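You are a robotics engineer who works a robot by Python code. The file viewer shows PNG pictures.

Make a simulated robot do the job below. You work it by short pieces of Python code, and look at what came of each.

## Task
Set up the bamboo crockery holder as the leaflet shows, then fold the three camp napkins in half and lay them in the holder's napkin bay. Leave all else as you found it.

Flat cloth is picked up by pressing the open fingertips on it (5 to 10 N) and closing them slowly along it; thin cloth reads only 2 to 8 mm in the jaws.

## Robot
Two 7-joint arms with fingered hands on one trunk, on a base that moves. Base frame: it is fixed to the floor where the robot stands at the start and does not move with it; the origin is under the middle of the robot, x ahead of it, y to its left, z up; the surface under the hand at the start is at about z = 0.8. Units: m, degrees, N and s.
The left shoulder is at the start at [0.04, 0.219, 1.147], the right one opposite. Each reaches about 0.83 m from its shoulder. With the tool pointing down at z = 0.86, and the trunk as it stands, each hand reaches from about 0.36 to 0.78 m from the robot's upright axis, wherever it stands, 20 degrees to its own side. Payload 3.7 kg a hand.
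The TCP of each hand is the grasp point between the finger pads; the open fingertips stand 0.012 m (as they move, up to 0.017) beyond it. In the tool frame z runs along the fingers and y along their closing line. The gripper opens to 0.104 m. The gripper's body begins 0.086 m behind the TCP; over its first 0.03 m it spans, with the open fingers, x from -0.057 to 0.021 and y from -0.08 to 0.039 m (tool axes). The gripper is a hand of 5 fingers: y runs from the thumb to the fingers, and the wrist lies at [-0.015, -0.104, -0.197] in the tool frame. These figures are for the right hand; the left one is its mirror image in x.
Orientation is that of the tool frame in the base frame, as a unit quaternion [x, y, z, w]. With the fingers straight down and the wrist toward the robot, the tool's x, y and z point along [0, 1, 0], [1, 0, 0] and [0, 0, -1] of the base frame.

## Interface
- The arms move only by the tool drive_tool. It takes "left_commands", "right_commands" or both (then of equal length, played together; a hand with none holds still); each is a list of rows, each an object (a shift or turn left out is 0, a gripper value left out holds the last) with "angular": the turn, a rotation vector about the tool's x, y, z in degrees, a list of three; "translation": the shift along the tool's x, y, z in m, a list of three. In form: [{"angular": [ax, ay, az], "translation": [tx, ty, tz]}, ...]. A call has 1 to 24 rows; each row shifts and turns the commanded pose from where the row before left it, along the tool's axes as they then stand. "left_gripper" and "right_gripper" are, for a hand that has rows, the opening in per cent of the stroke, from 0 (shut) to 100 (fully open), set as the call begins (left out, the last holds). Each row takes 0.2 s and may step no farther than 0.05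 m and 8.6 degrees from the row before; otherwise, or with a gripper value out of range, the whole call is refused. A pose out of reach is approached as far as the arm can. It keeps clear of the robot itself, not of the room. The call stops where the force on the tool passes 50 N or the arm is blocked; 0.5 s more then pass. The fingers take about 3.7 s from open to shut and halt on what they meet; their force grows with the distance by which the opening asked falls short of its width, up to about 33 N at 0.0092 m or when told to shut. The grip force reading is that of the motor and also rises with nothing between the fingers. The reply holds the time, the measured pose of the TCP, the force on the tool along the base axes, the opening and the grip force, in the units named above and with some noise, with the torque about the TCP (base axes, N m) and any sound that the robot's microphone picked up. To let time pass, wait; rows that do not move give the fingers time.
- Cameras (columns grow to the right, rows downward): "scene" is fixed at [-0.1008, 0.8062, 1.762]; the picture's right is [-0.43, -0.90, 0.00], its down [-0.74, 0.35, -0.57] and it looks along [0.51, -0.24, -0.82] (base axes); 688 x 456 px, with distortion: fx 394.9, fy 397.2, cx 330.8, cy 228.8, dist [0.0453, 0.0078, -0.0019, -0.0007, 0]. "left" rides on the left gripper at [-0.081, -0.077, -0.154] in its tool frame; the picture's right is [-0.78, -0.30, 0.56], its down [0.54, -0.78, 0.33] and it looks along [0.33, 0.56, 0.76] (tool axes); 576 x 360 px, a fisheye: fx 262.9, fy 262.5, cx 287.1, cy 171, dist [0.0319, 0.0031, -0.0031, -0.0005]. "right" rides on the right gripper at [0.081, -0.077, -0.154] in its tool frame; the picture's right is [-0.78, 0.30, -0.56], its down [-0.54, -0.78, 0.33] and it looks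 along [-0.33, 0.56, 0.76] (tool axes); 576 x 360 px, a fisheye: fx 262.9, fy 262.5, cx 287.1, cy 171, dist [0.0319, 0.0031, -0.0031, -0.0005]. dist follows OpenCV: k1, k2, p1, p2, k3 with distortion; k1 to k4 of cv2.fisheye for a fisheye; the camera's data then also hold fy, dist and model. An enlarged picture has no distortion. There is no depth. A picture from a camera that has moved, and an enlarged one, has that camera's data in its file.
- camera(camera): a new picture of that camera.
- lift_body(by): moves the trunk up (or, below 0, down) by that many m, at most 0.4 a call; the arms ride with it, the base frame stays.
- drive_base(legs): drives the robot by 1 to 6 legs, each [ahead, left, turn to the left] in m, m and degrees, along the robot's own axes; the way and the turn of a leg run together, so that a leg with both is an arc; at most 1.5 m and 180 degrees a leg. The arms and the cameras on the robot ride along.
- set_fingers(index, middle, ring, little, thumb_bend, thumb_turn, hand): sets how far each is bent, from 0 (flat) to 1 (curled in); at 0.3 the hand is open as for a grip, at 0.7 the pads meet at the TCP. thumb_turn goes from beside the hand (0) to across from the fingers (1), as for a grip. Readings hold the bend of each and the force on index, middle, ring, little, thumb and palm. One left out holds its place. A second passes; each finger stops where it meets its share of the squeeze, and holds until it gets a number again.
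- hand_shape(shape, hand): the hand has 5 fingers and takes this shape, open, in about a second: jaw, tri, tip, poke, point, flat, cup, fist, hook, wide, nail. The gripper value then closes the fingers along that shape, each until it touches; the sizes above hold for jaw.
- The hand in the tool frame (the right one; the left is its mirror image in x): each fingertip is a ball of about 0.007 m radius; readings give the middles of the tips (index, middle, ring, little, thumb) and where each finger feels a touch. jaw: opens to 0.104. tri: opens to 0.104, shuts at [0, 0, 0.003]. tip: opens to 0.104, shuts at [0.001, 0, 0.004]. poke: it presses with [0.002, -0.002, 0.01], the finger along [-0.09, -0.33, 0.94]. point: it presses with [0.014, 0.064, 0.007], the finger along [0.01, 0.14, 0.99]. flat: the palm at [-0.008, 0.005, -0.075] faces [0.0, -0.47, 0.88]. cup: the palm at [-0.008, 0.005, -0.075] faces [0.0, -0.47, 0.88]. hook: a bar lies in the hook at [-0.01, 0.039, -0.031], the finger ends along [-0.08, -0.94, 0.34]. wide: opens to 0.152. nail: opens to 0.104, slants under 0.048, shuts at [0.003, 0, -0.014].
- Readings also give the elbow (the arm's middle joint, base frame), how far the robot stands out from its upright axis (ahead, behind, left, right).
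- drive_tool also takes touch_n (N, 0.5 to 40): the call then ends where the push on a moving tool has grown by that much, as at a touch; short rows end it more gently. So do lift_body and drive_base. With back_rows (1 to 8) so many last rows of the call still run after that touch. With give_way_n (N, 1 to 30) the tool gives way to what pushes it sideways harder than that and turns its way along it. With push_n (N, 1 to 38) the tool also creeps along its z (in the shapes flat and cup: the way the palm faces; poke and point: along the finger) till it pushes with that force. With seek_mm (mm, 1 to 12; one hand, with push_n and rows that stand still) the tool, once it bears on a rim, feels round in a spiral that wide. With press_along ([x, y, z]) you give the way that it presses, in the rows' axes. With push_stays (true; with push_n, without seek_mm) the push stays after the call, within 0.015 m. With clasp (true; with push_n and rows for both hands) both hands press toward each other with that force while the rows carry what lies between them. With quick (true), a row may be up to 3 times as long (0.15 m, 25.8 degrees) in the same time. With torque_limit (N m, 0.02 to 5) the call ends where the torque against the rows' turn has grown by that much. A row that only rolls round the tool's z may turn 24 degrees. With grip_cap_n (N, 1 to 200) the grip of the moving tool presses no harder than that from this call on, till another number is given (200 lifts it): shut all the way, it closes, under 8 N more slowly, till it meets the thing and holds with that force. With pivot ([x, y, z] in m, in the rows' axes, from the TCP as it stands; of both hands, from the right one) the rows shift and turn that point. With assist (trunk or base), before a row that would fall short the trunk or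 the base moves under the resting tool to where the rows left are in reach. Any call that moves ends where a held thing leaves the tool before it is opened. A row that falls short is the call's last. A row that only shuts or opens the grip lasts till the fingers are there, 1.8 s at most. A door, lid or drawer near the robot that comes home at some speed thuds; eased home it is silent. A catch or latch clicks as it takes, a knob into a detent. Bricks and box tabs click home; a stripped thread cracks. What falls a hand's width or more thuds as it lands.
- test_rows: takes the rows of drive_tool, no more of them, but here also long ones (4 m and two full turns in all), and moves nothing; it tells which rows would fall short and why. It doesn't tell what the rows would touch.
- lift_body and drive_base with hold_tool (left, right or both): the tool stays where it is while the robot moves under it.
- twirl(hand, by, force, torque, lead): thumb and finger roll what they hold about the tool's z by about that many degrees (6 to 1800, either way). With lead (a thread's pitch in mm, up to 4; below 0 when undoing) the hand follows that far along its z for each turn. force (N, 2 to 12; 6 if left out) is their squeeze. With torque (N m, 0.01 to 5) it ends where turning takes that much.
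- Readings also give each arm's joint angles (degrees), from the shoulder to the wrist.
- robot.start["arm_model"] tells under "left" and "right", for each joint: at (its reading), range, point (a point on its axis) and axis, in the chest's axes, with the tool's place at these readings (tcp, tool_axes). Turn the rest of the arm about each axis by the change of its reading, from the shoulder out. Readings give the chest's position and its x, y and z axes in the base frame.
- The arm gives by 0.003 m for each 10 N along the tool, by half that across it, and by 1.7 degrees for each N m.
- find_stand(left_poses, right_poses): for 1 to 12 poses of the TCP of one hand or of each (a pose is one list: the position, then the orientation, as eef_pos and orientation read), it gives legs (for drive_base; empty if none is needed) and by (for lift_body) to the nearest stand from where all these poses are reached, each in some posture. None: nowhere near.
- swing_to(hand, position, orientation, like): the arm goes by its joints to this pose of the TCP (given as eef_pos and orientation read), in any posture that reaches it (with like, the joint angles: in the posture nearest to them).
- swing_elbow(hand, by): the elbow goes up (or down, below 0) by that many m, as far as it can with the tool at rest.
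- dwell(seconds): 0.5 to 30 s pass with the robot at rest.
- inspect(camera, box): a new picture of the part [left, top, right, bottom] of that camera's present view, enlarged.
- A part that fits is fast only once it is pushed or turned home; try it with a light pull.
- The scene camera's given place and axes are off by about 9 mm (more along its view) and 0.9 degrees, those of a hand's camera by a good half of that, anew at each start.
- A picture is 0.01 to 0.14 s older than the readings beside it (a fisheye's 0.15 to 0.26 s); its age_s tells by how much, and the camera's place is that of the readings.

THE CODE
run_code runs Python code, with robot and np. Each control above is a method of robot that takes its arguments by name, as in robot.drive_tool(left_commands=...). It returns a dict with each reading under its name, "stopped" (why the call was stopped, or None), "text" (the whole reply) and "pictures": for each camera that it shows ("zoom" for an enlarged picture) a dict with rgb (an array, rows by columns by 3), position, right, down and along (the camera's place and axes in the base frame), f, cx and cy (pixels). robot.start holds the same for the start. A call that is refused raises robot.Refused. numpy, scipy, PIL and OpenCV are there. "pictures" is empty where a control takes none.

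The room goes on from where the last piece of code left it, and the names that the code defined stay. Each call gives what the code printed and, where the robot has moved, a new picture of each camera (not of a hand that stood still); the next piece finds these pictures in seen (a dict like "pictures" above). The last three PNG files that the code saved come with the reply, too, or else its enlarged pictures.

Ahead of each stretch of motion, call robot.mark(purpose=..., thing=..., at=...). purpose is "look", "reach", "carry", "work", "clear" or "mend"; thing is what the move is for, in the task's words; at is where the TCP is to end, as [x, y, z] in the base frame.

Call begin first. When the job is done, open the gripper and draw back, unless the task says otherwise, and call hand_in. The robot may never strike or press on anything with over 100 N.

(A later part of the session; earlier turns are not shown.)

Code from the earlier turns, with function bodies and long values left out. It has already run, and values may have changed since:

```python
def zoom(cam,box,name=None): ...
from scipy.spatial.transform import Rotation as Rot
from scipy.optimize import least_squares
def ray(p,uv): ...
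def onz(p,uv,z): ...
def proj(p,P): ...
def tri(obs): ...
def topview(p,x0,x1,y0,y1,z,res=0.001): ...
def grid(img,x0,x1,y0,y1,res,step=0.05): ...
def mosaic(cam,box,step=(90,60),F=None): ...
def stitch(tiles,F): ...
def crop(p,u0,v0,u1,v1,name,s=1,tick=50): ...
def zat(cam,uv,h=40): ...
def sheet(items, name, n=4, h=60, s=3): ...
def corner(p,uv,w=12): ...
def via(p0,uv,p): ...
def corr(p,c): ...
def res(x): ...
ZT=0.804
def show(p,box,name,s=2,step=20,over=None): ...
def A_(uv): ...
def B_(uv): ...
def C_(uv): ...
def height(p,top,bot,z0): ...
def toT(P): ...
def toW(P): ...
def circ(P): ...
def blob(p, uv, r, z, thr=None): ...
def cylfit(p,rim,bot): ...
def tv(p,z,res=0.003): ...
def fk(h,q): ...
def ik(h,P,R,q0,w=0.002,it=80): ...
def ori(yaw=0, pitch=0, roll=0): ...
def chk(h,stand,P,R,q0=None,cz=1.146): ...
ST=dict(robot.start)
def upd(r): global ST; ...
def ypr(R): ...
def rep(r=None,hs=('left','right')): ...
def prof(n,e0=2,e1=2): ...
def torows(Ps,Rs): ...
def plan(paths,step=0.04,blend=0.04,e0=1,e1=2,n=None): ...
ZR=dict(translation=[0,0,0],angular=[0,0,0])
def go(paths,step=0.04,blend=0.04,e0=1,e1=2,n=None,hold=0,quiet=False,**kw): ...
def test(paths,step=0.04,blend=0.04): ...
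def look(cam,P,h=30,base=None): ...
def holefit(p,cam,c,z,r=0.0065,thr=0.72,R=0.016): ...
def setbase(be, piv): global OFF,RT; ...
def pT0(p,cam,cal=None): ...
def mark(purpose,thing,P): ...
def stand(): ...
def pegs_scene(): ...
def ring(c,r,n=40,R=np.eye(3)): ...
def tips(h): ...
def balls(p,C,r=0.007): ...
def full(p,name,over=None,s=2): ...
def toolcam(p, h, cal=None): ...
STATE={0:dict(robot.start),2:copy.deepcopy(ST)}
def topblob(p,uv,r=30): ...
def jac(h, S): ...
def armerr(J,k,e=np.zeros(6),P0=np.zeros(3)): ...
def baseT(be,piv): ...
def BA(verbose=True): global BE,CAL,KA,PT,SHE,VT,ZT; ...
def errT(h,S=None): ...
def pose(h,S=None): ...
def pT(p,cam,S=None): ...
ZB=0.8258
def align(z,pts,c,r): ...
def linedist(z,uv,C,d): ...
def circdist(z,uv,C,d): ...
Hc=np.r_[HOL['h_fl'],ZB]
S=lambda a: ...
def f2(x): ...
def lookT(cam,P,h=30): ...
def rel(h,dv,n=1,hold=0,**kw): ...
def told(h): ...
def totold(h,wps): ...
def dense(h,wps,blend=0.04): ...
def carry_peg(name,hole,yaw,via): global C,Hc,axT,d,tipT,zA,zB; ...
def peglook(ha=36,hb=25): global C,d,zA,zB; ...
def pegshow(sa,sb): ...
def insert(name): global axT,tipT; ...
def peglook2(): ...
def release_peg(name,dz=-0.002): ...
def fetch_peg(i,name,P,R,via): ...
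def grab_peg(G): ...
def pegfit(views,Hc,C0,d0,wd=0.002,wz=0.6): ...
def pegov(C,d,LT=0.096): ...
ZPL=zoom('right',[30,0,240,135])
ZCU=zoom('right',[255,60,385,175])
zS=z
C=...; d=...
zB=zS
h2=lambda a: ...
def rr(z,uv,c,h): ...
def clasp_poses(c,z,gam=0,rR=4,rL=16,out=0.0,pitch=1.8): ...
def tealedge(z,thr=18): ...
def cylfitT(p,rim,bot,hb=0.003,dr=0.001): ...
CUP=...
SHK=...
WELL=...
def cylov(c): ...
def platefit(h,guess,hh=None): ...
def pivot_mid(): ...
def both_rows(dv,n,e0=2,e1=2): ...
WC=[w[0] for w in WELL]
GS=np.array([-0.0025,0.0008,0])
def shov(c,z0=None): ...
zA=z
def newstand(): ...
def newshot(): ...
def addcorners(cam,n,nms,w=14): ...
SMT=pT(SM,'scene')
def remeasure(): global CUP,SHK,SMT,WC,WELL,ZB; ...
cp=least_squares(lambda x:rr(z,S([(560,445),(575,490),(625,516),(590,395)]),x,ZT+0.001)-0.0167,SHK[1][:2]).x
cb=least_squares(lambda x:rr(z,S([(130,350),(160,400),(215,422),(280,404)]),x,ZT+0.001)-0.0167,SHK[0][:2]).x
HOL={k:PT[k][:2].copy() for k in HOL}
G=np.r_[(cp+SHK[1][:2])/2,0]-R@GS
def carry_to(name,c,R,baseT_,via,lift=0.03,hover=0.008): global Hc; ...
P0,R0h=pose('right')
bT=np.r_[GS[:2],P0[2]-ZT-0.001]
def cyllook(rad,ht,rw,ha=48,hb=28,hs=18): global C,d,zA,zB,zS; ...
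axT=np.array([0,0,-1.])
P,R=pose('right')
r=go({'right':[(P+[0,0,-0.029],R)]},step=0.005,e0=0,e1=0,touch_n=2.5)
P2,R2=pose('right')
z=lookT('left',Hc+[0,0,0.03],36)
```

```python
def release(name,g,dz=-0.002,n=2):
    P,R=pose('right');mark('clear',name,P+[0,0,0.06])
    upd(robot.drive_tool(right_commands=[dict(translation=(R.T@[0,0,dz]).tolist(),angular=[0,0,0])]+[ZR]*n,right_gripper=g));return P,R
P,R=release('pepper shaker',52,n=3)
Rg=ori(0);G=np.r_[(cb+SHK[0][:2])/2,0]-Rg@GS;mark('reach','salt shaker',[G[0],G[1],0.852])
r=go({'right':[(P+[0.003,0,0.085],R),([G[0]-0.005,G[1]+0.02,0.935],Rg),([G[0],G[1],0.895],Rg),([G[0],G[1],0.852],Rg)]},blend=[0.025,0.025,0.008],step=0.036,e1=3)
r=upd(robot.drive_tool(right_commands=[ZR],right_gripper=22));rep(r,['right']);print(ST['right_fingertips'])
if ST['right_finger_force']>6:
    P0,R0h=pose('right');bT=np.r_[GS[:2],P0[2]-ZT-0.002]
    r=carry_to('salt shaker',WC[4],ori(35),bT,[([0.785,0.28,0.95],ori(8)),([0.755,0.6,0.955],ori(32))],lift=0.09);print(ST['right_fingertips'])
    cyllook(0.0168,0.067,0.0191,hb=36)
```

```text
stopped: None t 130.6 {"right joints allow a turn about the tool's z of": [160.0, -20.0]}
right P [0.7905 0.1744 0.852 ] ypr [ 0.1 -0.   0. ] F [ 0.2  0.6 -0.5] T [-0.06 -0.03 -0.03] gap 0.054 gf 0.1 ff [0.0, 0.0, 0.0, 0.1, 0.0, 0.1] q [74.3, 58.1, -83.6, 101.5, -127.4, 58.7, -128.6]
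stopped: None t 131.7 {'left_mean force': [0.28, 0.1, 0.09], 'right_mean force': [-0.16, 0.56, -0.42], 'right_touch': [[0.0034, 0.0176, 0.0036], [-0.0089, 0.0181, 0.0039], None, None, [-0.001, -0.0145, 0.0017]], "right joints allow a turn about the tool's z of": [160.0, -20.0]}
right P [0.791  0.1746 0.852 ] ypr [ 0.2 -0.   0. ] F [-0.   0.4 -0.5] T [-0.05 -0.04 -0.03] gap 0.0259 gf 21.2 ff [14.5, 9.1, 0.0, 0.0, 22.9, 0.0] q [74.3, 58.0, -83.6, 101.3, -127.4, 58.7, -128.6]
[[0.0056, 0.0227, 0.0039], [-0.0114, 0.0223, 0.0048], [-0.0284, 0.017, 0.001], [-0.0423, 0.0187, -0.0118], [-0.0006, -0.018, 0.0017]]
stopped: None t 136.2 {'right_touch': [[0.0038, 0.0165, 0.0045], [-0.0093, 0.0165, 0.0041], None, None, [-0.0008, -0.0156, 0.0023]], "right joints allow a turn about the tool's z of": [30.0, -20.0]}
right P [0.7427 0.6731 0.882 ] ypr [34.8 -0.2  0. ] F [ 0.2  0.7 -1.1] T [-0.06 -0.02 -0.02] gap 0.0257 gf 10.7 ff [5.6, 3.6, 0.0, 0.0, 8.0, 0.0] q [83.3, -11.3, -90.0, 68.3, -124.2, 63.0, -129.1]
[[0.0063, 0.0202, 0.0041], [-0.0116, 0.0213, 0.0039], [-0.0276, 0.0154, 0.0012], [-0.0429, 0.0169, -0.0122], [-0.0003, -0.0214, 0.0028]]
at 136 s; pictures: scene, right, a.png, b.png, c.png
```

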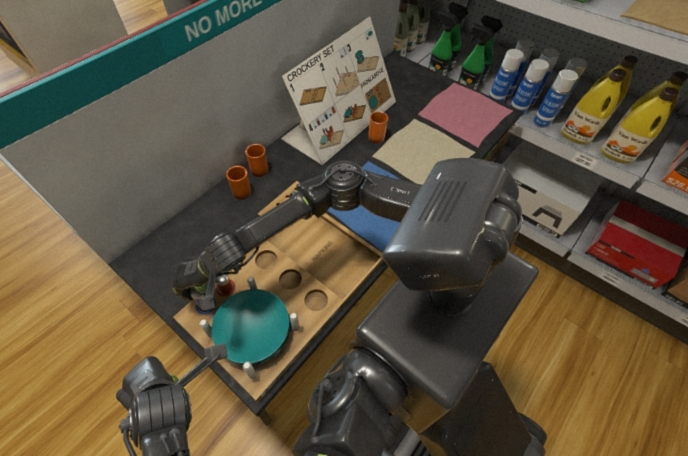

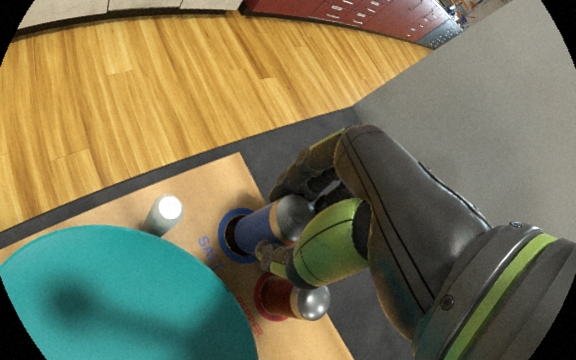

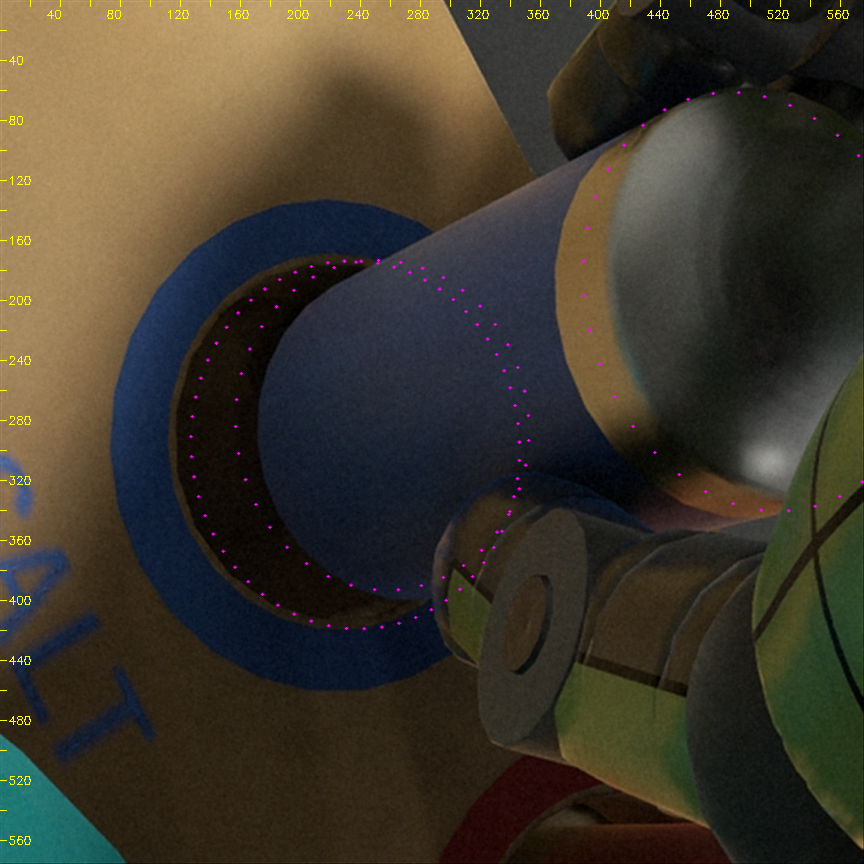

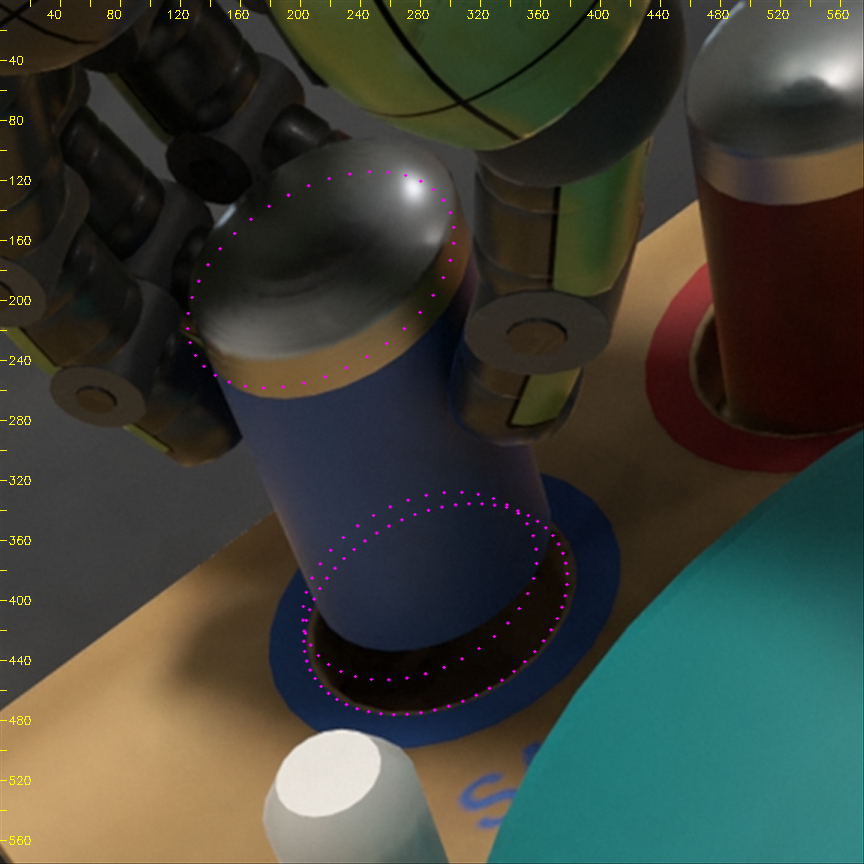

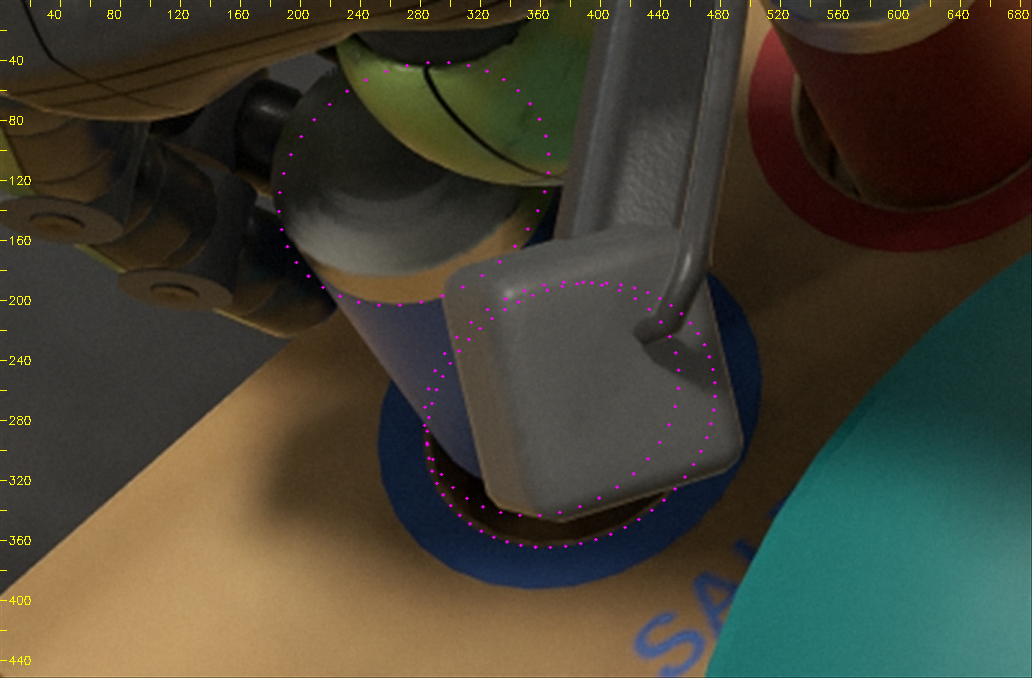

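```python
def cylfit2(views,Hc,C0,d0,rad,rw,ht=None,rb=None,wd=0.002,wz=0.3):
    V=[];sh=[];rb=rad if rb is None else rb
    for z,pk in views:
        if 'hole' in pk: q,dd,cc=align(z,S(pk['hole']),Hc,rw)
        else: q,dd=z,np.zeros(2)
        V.append((q,pk));sh.append(dd);print('cam shift',dd)
    def f(x):
        C=x[:3];d=np.array([x[3],x[4],1]);d/=np.linalg.norm(d);r=[(x[3:5]-d0[:2]/d0[2])*wd,[(x[2]-C0[2])*wz]]
        for q,pk in V:
            if 'body' in pk: r.append(linedist(q,S(pk['body']),C,d)-rad)
            if 'end' in pk: r.append(circdist(q,S(pk['end']),C,d)-rb)
            if 'top' in pk: r.append(circdist(q,S(pk['top']),C+ht*d,d)-rad)
        return np.concatenate(r)
    s=least_squares(f,np.r_[C0,d0[:2]/d0[2]],x_scale=0.001)
    print('base-hole',s.x[:3]-Hc,'tilt',np.degrees(s.x[3:5]),'res',np.abs(s.fun).max(),s.fun.std());d=np.r_[s.x[3:5],1];return s.x[:3],d/np.linalg.norm(d),sh
C,d,sh=cylfit2([(zA,dict(hole=[(177,440),(200,340),(270,280),(340,261),(205,540),(280,605),(360,622)],end=[(257,425),(275,350),(310,303),(280,520),(340,580),(400,600)],body=[(380,257),(470,212),(560,167)])),
(zB,dict(hole=[(313,635),(340,690),(400,712),(480,697),(550,640),(570,570)],end=[(330,622),(390,651),(460,640),(520,595),(548,540)],body=[(243,440),(285,535),(315,600),(535,445),(548,510)]))],Hc,C,d,0.0168,0.019)
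```

```text
cam shift [ 0.0011 -0.001 ]
cam shift [0.0007 0.001 ]
base-hole [ 0.0021 -0.0017  0.0087] tilt [1.1268 1.6872] res 0.0005601985426616253 0.00026494616705069257
at 136 s; pictures: none, as the robot has not moved
```

```python
def lower_in(name,depth=0.022,tn=3):
    global bT,axT
    P,R=pose('right');bT=R.T@(C-P);axT=R.T@d
    Rn=Rot.align_vectors([[0,0,1]],[d])[0].as_matrix()@R;Pn=Hc-Rn@bT
    r=go({'right':[(Pn+[0,0,0.004],Rn)]},step=0.012,e0=0,e1=0,quiet=True)
    r=go({'right':[(Pn-[0,0,depth],Rn)]},step=0.005,e0=0,e1=0,touch_n=tn)
    P,R=pose('right');b=P+R@bT-Hc;print('base rel',b);return b
b=lower_in('salt shaker')
print('wall scene',onz(SMT,2*np.array([(60,631),(215,522),(410,380)]),ZT),onz(SMT,A_([(0,458),(230,296),(520,75),(620,5)]),ZT))
print('wall right',onz(pT(ZPL,'right',STATE[4]),h2([(484,398),(745,615),(1145,950)]),ZT))
print('wall right',onz(pT(ZCU,'right',STATE[4]),np.array([(10,48),(265,268)])/1.3,ZT))
print(CUP)
z=lookT('left',Hc+[0,0,0.03],36);full(z,'a.png',[ring(Hc,0.0191,60),ring(Hc+[0,0,0.068-0.018],0.0168,40)],s=1.2);
```

```text
stopped: stopped in row 6 (right hand): the force on the tool changed by as much as was asked; the commanded pose now lies on the row's line, as far along as the tool got t 138.7 {'right_touch': [[0.0039, 0.0161, 0.0037], [-0.0096, 0.0164, 0.0049], None, None, [-0.0017, -0.0157, 0.0025]], "right joints allow a turn about the tool's z of": [40.0, -30.0], 'stopped in row 6 (right hand)': "the force on the tool changed by as much as was asked; the commanded pose now lies on the row's line, as far along as the tool got"}
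right P [0.7393 0.6746 0.8598] ypr [34.8  1.5  0.6] F [0.2 0.6 0. ] T [-0.08  0.02 -0.01] gap 0.024 gf 10.8 ff [5.9, 4.9, 0.0, 0.0, 9.7, 0.1] q [81.0, -10.6, -92.1, 69.8, -127.9, 60.1, -125.8]
base rel [-0.0005  0.0009 -0.0136]
wall scene [[1.0548 0.761  0.8004]
 [1.0472 0.5945 0.8004]
 [1.0414 0.3484 0.8004]] [[1.0554 0.3502 0.8004]
 [1.0523 0.2703 0.8004]
 [1.053  0.1587 0.8004]
 [1.0514 0.1201 0.8004]]
wall right [[1.0545 0.7608 0.8004]
 [1.0553 0.6659 0.8004]
 [1.0555 0.4509 0.8004]]
wall right [[1.0538 0.4388 0.8004]
 [1.0517 0.3572 0.8004]]
[array([0.9664, 0.3497, 0.0301, 0.089 ]), array([0.9912, 0.2495, 0.0297, 0.0896]), array([ 0.7927, -0.1254,  0.0296,  0.0878])]
at 139 s; pictures: scene, right, a.png
```

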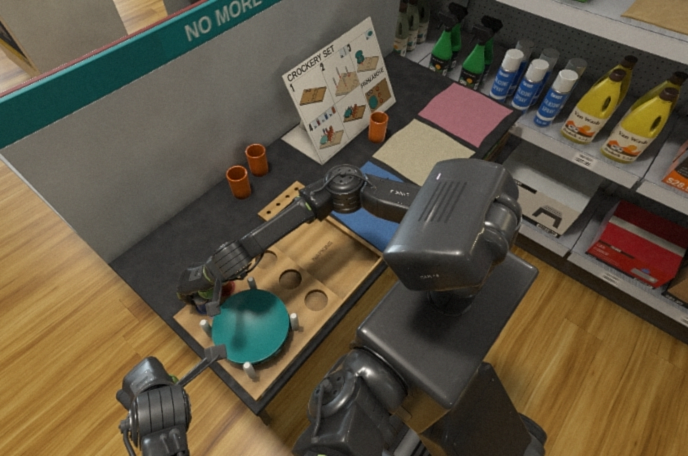

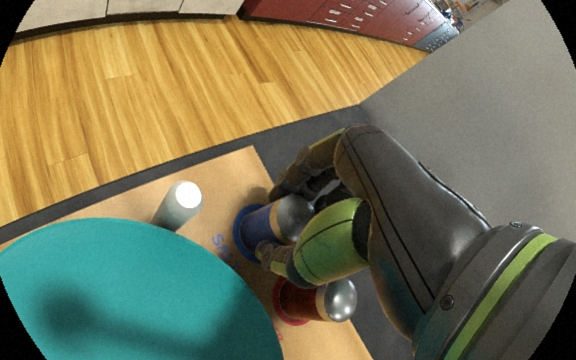

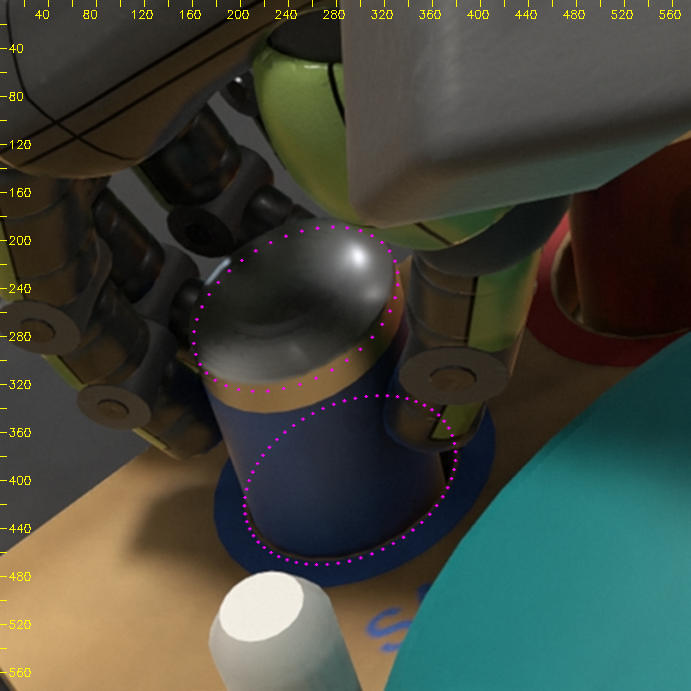

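```python
P,R=release('salt shaker',52,dz=-0.001,n=3)
GC=np.array([-0.0025,0.002,0.003])
def cupgrasp(c,R,zc=0.873): return np.r_[c[:2],zc]-R@GC
Rg=ori(2,10);G=cupgrasp(CUP[1],Rg);mark('reach','cup 1',G)
path=[(P+[0.003,0,0.09],R),([0.93,0.33,0.955],ori(8,9)),(G+[-0.004,0.002,0.045],Rg)]
test({'right':path+[(G,Rg)]})
r=go({'right':[(P+[0.003,0,0.05],R)]},e1=0,step=0.03,quiet=True)
r=go({'right':path},blend=0.025,step=0.038,e0=0,right_gripper=66);print(ST['right_fingertips'])
def cupov(c,z0=None):
    z0=ZT if z0 is None else z0
    return [ring([c[0],c[1],z0+0.089],0.029,50),ring([c[0],c[1],z0+0.004],0.029,50)]
z=lookT('right',[0.98,0.29,0.86],105);zA=z;full(z,'a.png',cupov(CUP[0])+cupov(CUP[1])+balls(z,tips('right')),s=1.5)
z=lookT('scene',[0.98,0.27,0.9],45);full(z,'b.png',cupov(CUP[0])+cupov(CUP[1])+balls(z,tips('right')),s=1.5);
```

```text
18 every row is in reach
right fingertips at the last pose, as now bent (base frame): [[0.816, 0.672, 0.878], [0.825, 0.656, 0.878], [0.833, 0.641, 0.881], [0.839, 0.628, 0.894], [0.759, 0.633, 0.866]]
stopped: None t 145.2 {"right joints allow a turn about the tool's z of": [60.0, -10.0]}
right P [0.9858 0.2548 0.9184] ypr [2.4 9.9 0.1] F [ 0.2  0.8 -0.4] T [-0.08 -0.02 -0.04] gap 0.0708 gf 0.0 ff [0.0, 0.0, 0.0, 0.0, 0.0, 0.0] q [84.9, 24.4, -84.8, 51.7, -118.8, 47.4, -146.8]
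[[0.0059, 0.041, 0.0048], [-0.011, 0.0408, 0.0033], [-0.028, 0.0413, 0.0014], [-0.0418, 0.0397, -0.0122], [-0.0006, -0.0428, 0.0033]]
at 145 s; pictures: scene, right, a.png, b.png
```

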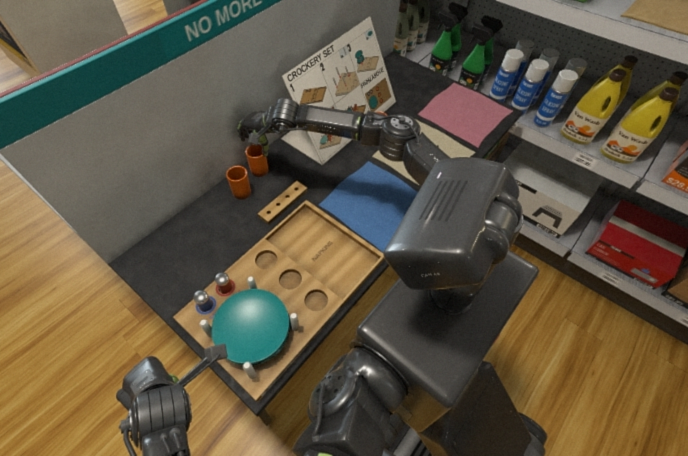

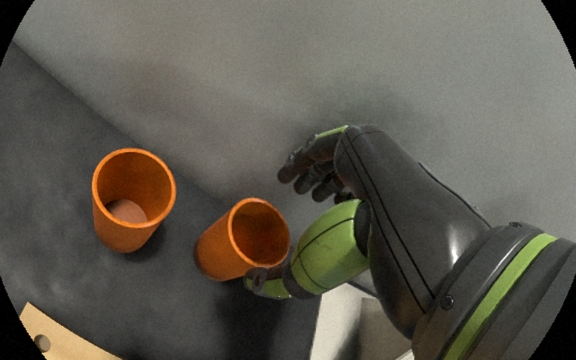

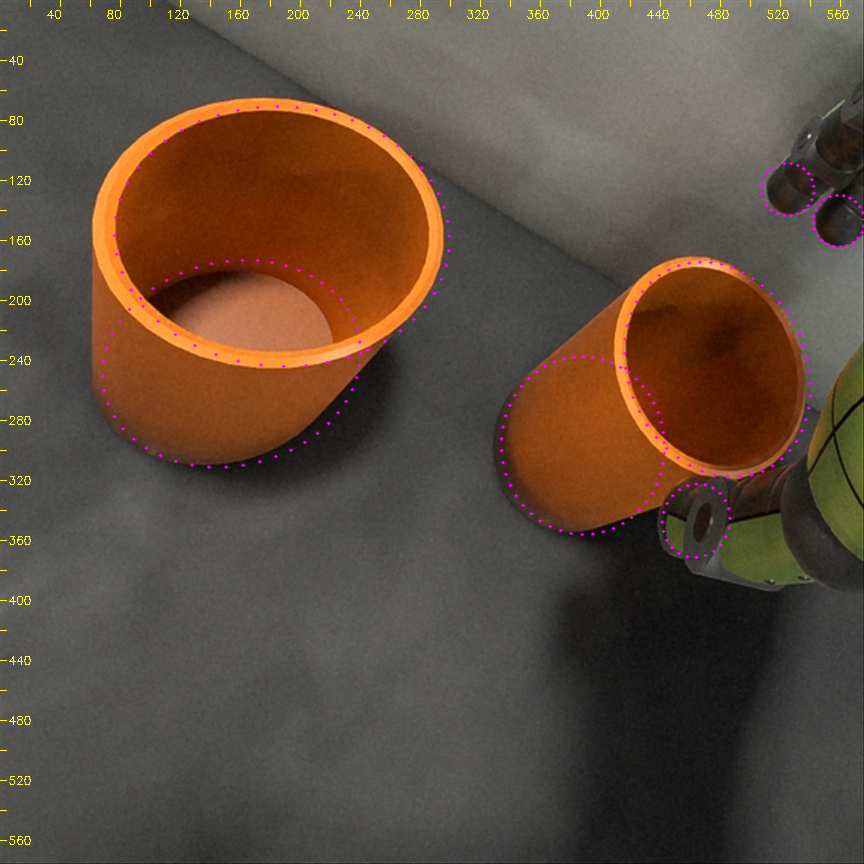

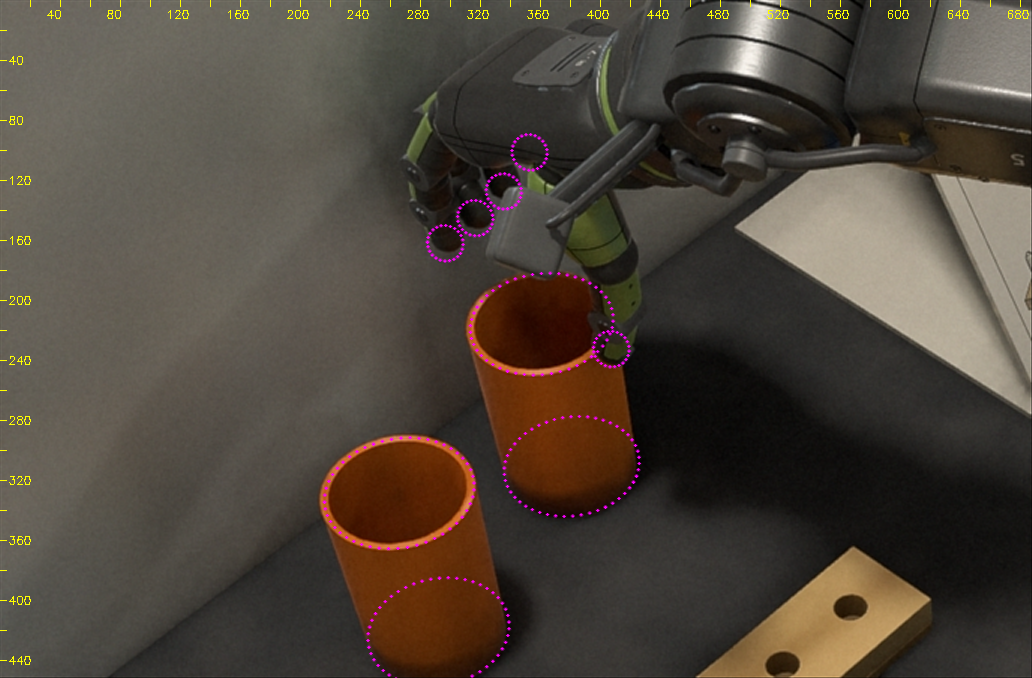

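```python
rim1=S([(93,225),(125,150),(200,107),(280,98),(380,135),(443,235),(410,315),(345,358),(280,368),(190,347),(120,295)])
rim2=S([(614,340),(640,282),(700,257),(765,285),(805,375),(785,450),(730,478),(660,445),(625,395)])
for hh in (0.887,0.889,0.891): print(hh,circ(onz(zA,rim1,hh)),circ(onz(zA,rim2,hh)))
def prof_r(z,uv,c):
    r=ray(z,uv);o=z['position'];n=np.cross(r,[0,0,1.]);n/=np.linalg.norm(n,axis=1,keepdims=True)
    t=((np.r_[c,0]-o)[:2]@r[:,:2].T)/(r[:,:2]**2).sum(1);return np.c_[np.abs(n@(np.r_[c,0]-o)),o[2]+t*r[:,2]-ZT]
c1,r1=circ(onz(zA,rim1,0.8895));c2,r2=circ(onz(zA,rim2,0.8895))
print(prof_r(zA,S([(93,260),(93,320),(93,375),(385,345),(350,380),(315,415)]),c1))
print(prof_r(zA,S([(620,297),(570,338),(520,380),(660,507),(610,524)]),c2))
for hh in (0,0.004,0.008,0.012): print(hh,rr(zA,S([(105,415),(150,455),(210,466),(270,448)]),c1,ZT+hh),rr(zA,S([(495,440),(510,495),(570,531)]),c2,ZT+hh))
print(WELL)
```

```text
0.887 (array([0.967 , 0.3521]), np.float64(0.030232405565003652)) (array([0.9926, 0.2503]), np.float64(0.030020579765477277))
0.889 (array([0.9661, 0.3518]), np.float64(0.029884116566154865)) (array([0.9914, 0.2512]), np.float64(0.02967473108171168))
0.891 (array([0.9651, 0.3515]), np.float64(0.02953582756730016)) (array([0.9902, 0.252 ]), np.float64(0.02932888239796007))
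[[ 0.0297  0.0731]
 [ 0.0292  0.039 ]
 [ 0.0287 -0.0026]
 [ 0.0296  0.0626]
 [ 0.0283  0.0307]
 [ 0.0266 -0.009 ]]
[[ 0.0292  0.072 ]
 [ 0.029   0.0377]
 [ 0.0284 -0.0049]
 [ 0.0294  0.0398]
 [ 0.0287  0.0069]]
0 [0.0284 0.0285 0.0284 0.0271] [0.0278 0.0278 0.0282]
0.004 [0.0288 0.0293 0.0292 0.0277] [0.0291 0.0294 0.0289]
0.008 [0.0294 0.0301 0.0301 0.0284] [0.0305 0.0309 0.0297]
0.012 [0.0299 0.031  0.031  0.029 ] [0.0319 0.0325 0.0307]
[(array([0.7236, 0.4782]), np.float64(0.030299895740941583)), (array([0.632 , 0.4783]), np.float64(0.03026571256356302)), (array([0.54  , 0.4785]), np.float64(0.030579470030957998)), (array([0.7442, 0.6064]), np.float64(0.019163429913372602)), (array([0.7446, 0.6704]), np.float64(0.019160087477089277))]
at 145 s; pictures: none, as the robot has not moved
```

```python
G=cupgrasp(c2,Rg)
r=go({'right':[(G+[0,0,0.03],Rg),(G,Rg)]},step=0.016,blend=0.005);
r=upd(robot.drive_tool(right_commands=[ZR],right_gripper=47));rep(r,['right']);print(ST['right_fingertips'])
P0,R0h=pose('right');bT=R0h.T@(np.r_[c2,ZT+0.001]-P0);axT=R0h.T@[0,0,1.]
Rw=Rot.from_euler('z',58,degrees=True).as_matrix()@R0h;H=np.r_[WC[2],ZB+0.008]-Rw@bT
test({'right':[(P0+[-0.01,0,0.05],R0h),([0.80,0.28,0.94],ori(15,10)),([0.6,0.42,0.94],ori(50,10)),(H+[0,0,0.03],Rw),(H-[0,0,0.026],Rw)]})
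```

```text
stopped: None t 146.6 {"right joints allow a turn about the tool's z of": [50.0, -10.0]}
right P [0.9883 0.2542 0.8758] ypr [1.8 9.9 0.1] F [ 0.3  0.7 -0.4] T [-0.08 -0.02 -0.03] gap 0.0708 gf 0.1 ff [0.1, 0.1, 0.0, 0.0, 0.0, 0.0] q [81.2, 22.9, -85.8, 48.5, -120.6, 42.8, -145.6]
stopped: None t 148.6 {'left_mean force': [0.17, -0.01, -0.04], 'right_mean force': [0.18, 0.91, -0.32], 'right_touch': [[0.0054, 0.0293, 0.0038], [-0.0096, 0.0284, 0.0028], None, None, [0.0009, -0.0295, 0.0038]], "right joints allow a turn about the tool's z of": [50.0, -10.0]}
right P [0.9892 0.2534 0.8761] ypr [1.8 9.9 0.1] F [ 0.3  0.9 -0.2] T [-0.07  0.01 -0.03] gap 0.0506 gf 10.2 ff [7.8, 3.2, 0.1, 0.1, 10.7, 0.0] q [81.2, 22.8, -85.7, 48.2, -120.5, 42.7, -145.9]
[[0.0059, 0.0332, 0.0043], [-0.0107, 0.0333, 0.0033], [-0.0275, 0.0265, 0.0019], [-0.0431, 0.0286, -0.0128], [0.0011, -0.0361, 0.0037]]
17 every row is in reach
right fingertips at the last pose, as now bent (base frame): [[0.279, 0.694, 0.884], [0.296, 0.693, 0.884], [0.312, 0.685, 0.886], [0.327, 0.682, 0.899], [0.278, 0.627, 0.873]]
at 149 s; pictures: scene, right
```

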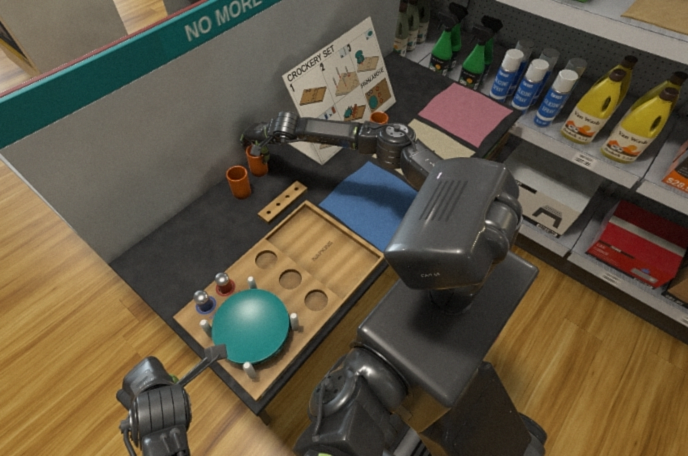

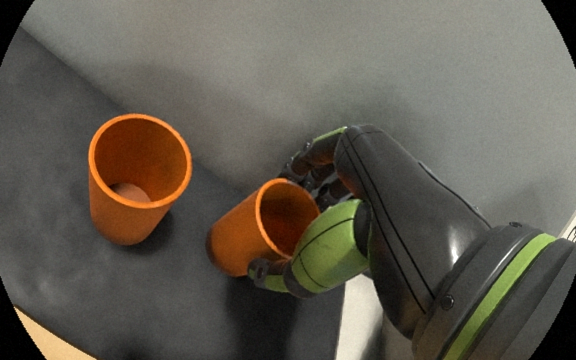

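```python
Hc=np.r_[WC[2],ZB];mark('carry','cup 1',H-[0,0,0.024])
r=go({'right':[(P0+[-0.008,0,0.055],R0h),([0.80,0.28,0.945],ori(15,10)),([0.6,0.42,0.94],ori(50,10)),(H+[0,0,0.025],Rw),(H,Rw)]},step=0.036,blend=0.03,e0=2,right_gripper=44);print(ST['right_fingertips'])
def cuplook(ha=75,hb=40,hs=24):
    global zA,zB,zS,C,d
    P,R=pose('right');C=P+R@bT;d=R@axT;Rd=Rot.align_vectors([d],[[0,0,1]])[0].as_matrix()
    ov=[ring(C,0.028,40,Rd),ring(C+0.0885*d,0.0297,40,Rd),ring(Hc,0.0303,60)]
    zA=lookT('right',Hc+[0,0,0.04],ha);zB=lookT('left',Hc+[0,0,0.03],hb);zS=lookT('scene',Hc+[0,0,0.03],hs)
    full(zA,'a.png',ov,s=1.5);full(zB,'b.png',ov,s=1.5);full(zS,'c.png',ov,s=1.5)
cuplook()
```

```text
stopped: None t 153.7 {'right_touch': [[0.0054, 0.0292, 0.0029], [-0.0097, 0.0279, 0.0037], None, None, [0.0013, -0.0306, 0.0037]], "right joints allow a turn about the tool's z of": [0.0, -30.0]}
right P [0.5365 0.4784 0.9069] ypr [60.1 10.   0.3] F [ 0.2  0.8 -0.8] T [-0.06  0.02 -0.01] gap 0.0499 gf 15.2 ff [9.5, 4.4, 0.1, 0.0, 13.9, 0.0] q [78.0, 36.0, -90.0, 143.1, -137.6, 61.8, -125.9]
[[0.0059, 0.0332, 0.0043], [-0.0107, 0.0333, 0.0033], [-0.0276, 0.0262, -0.0003], [-0.0431, 0.0286, -0.0128], [0.0012, -0.0334, 0.0037]]
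at 154 s; pictures: scene, right, a.png, b.png, c.png
```

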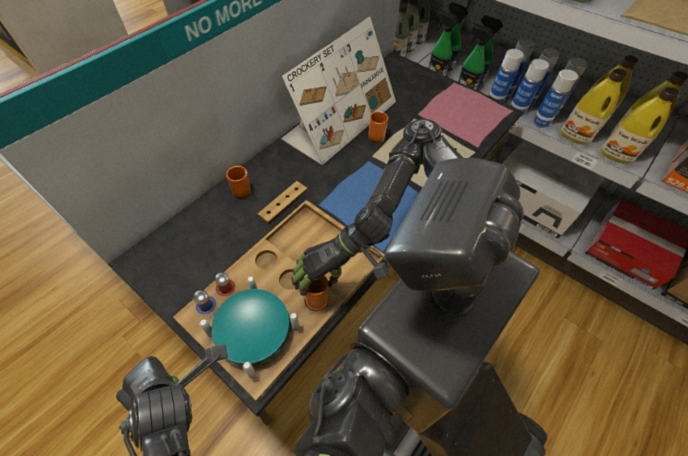

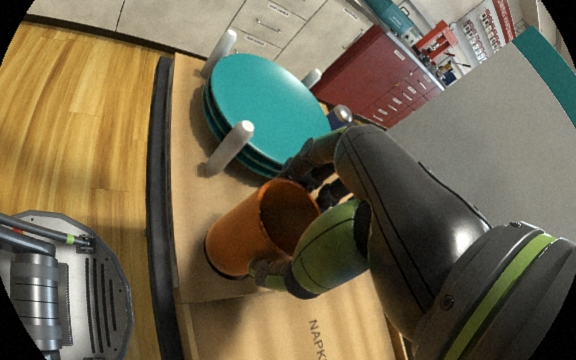

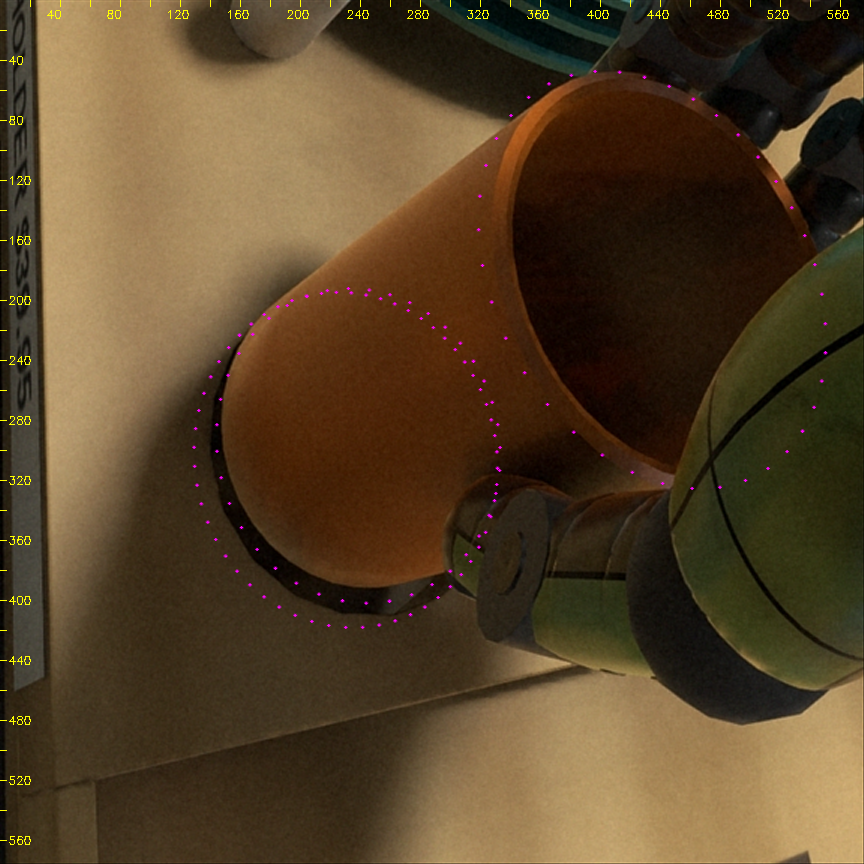

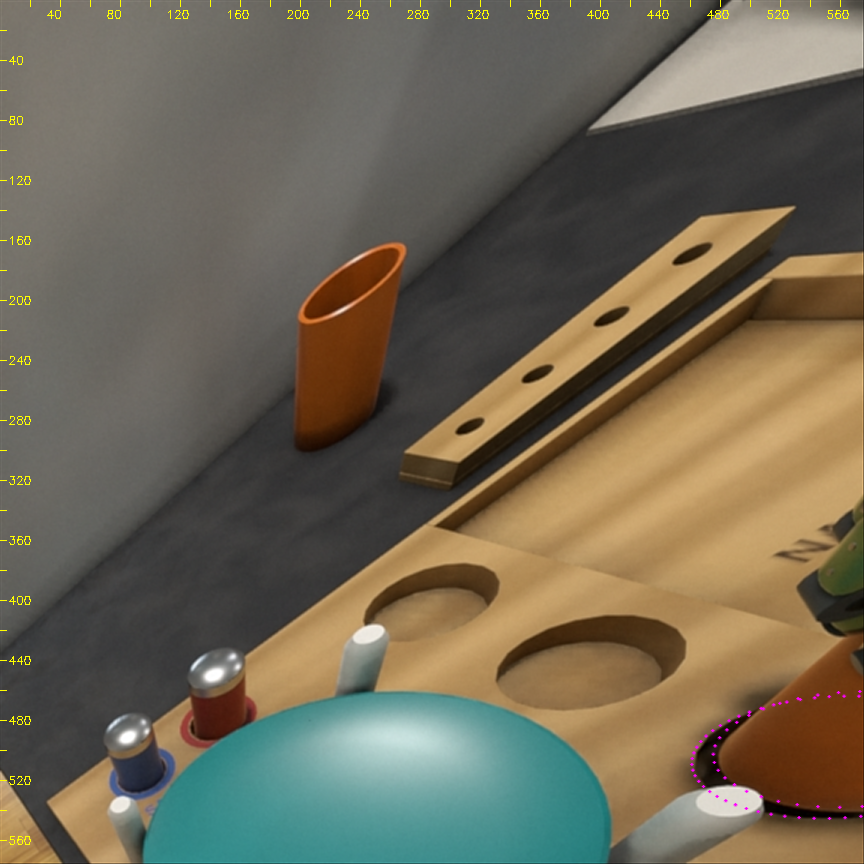

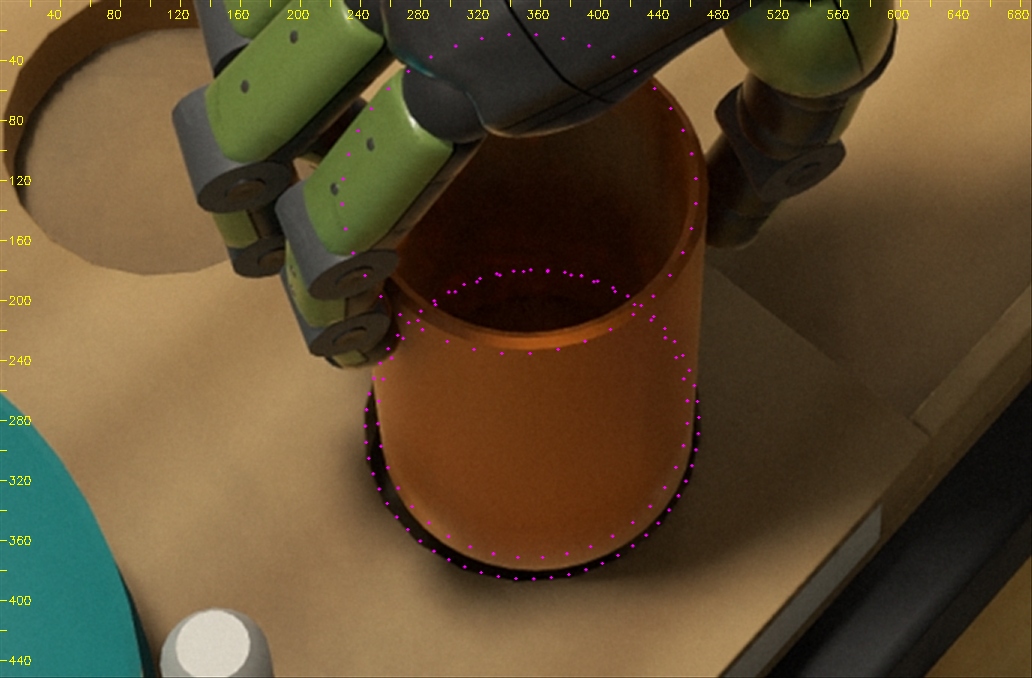

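```python
C,d,sh=cylfit2([(zA,dict(hole=[(237,345),(217,400),(210,450),(222,515),(260,570),(320,605),(385,615),(430,597)],end=[(250,330),(228,385),(222,430),(245,510),(300,567),(370,587),(430,577)],top=[(495,205),(505,155),(540,100),(600,72),(700,103),(790,205),(520,320),(580,420),(660,480)])),
(zS,dict(hole=[(366,400),(368,465),(410,535),(470,572),(530,582),(610,565),(680,495),(699,420)],end=[(385,470),(430,535),(530,569),(620,545),(685,475)],top=[(390,282),(450,335),(530,350),(620,325),(690,250),(708,180),(690,115)]))],Hc,C+0.002*d,d,0.0297,0.0303,ht=0.0865,rb=0.0284)
```

```text
cam shift [-0.0028 -0.0015]
cam shift [ 0.0005 -0.0006]
base-hole [-0.0031  0.0015  0.0083] tilt [ 1.2054 -1.9989] res 0.001268517807579219 0.0005207570243967679
at 154 s; pictures: none, as the robot has not moved
```

```python
C=C+[0.0004,0,0]
b=lower_in('cup 1',depth=0.021,tn=3)
z=lookT('scene',Hc+[0,0,0.03],24);full(z,'a.png',[ring(Hc,0.0303,60),ring(Hc+[0,0,0.089-0.016],0.0297,40)],s=1.2);
```

```text
stopped: stopped in row 5 (right hand): the force on the tool changed by as much as was asked; the commanded pose now lies on the row's line, as far along as the tool got t 156.1 {'right_touch': [[0.0055, 0.0289, 0.0032], [-0.0094, 0.0284, 0.0026], None, None, [0.001, -0.0286, 0.0044]], "right joints allow a turn about the tool's z of": [10.0, -30.0], 'stopped in row 5 (right hand)': "the force on the tool changed by as much as was asked; the commanded pose now lies on the row's line, as far along as the tool got"}
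right P [0.5381 0.479  0.885 ] ypr [60.3  9.  -2. ] F [ 0.4  0.9 -0.1] T [-0.06  0.03  0.01] gap 0.0502 gf 14.7 ff [9.9, 4.7, 0.1, 0.0, 14.6, 0.0] q [75.5, 34.4, -92.7, 142.1, -142.8, 63.5, -126.1]
base rel [ 0.0008 -0.0005 -0.0135]
at 156 s; pictures: scene, right, a.png
```

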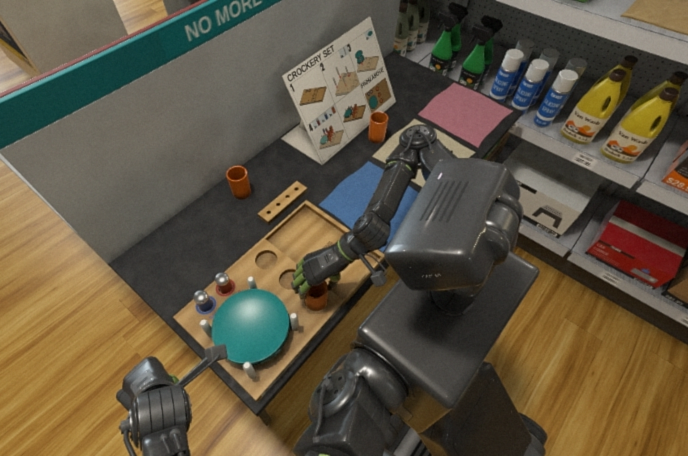

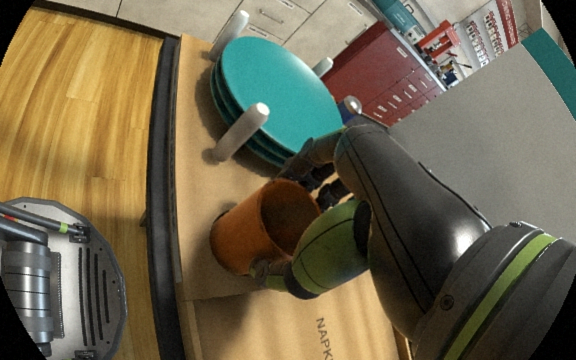

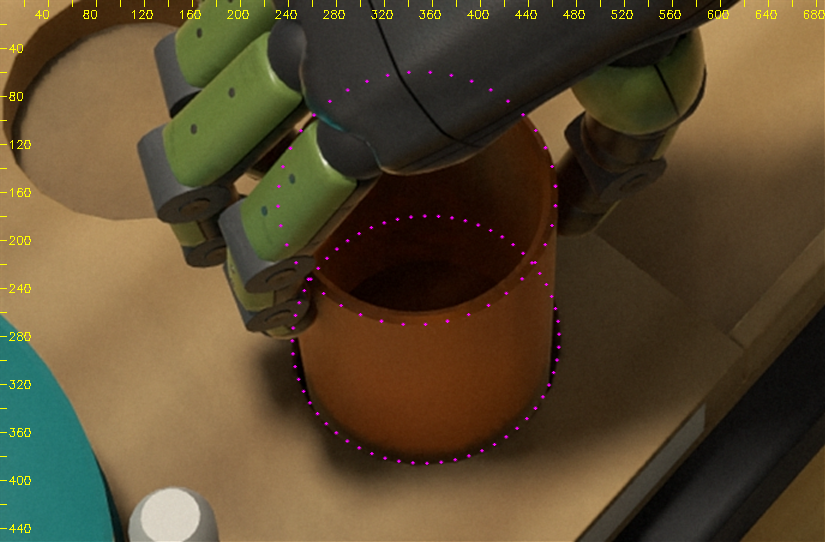

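```python
P,R=release('cup 1',67,dz=-0.0005,n=3)
Rg=ori(8,6);G=cupgrasp(c1,Rg);mark('reach','cup 2',G)
Ru=Rot.from_rotvec(R@[1,0,0]*np.radians(0)).as_matrix()@R
path=[(P+[0,0,0.06],R),([0.72,0.42,0.95],ori(35,7)),(G+[-0.012,0,0.065],Rg),(G+[0,0,0.035],Rg),(G,Rg)]
test({'right':path},blend=0.02)
r=go({'right':path},blend=[0.018,0.04,0.02,0.006],step=0.036,e1=3)
z=lookT('right',[*c1,0.87],70);full(z,'a.png',cupov(c1)+balls(z,tips('right')),s=1.2);
```

```text
16 every row is in reach
right fingertips at the last pose, as now bent (base frame): [[0.754, 0.76, 0.876], [0.763, 0.745, 0.876], [0.772, 0.731, 0.88], [0.781, 0.719, 0.893], [0.687, 0.708, 0.869]]
stopped: None t 162.3 {"right joints allow a turn about the tool's z of": [50.0, -10.0]}
right P [0.9642 0.3541 0.8738] ypr [ 8.1  5.8 -0.2] F [ 0.3  0.9 -0.5] T [-0.09 -0.01 -0.04] gap 0.0713 gf 0.0 ff [0.1, 0.0, 0.1, 0.1, 0.0, 0.1] q [81.4, 14.7, -85.0, 50.2, -121.3, 49.3, -144.5]
at 162 s; pictures: scene, right, a.png
```

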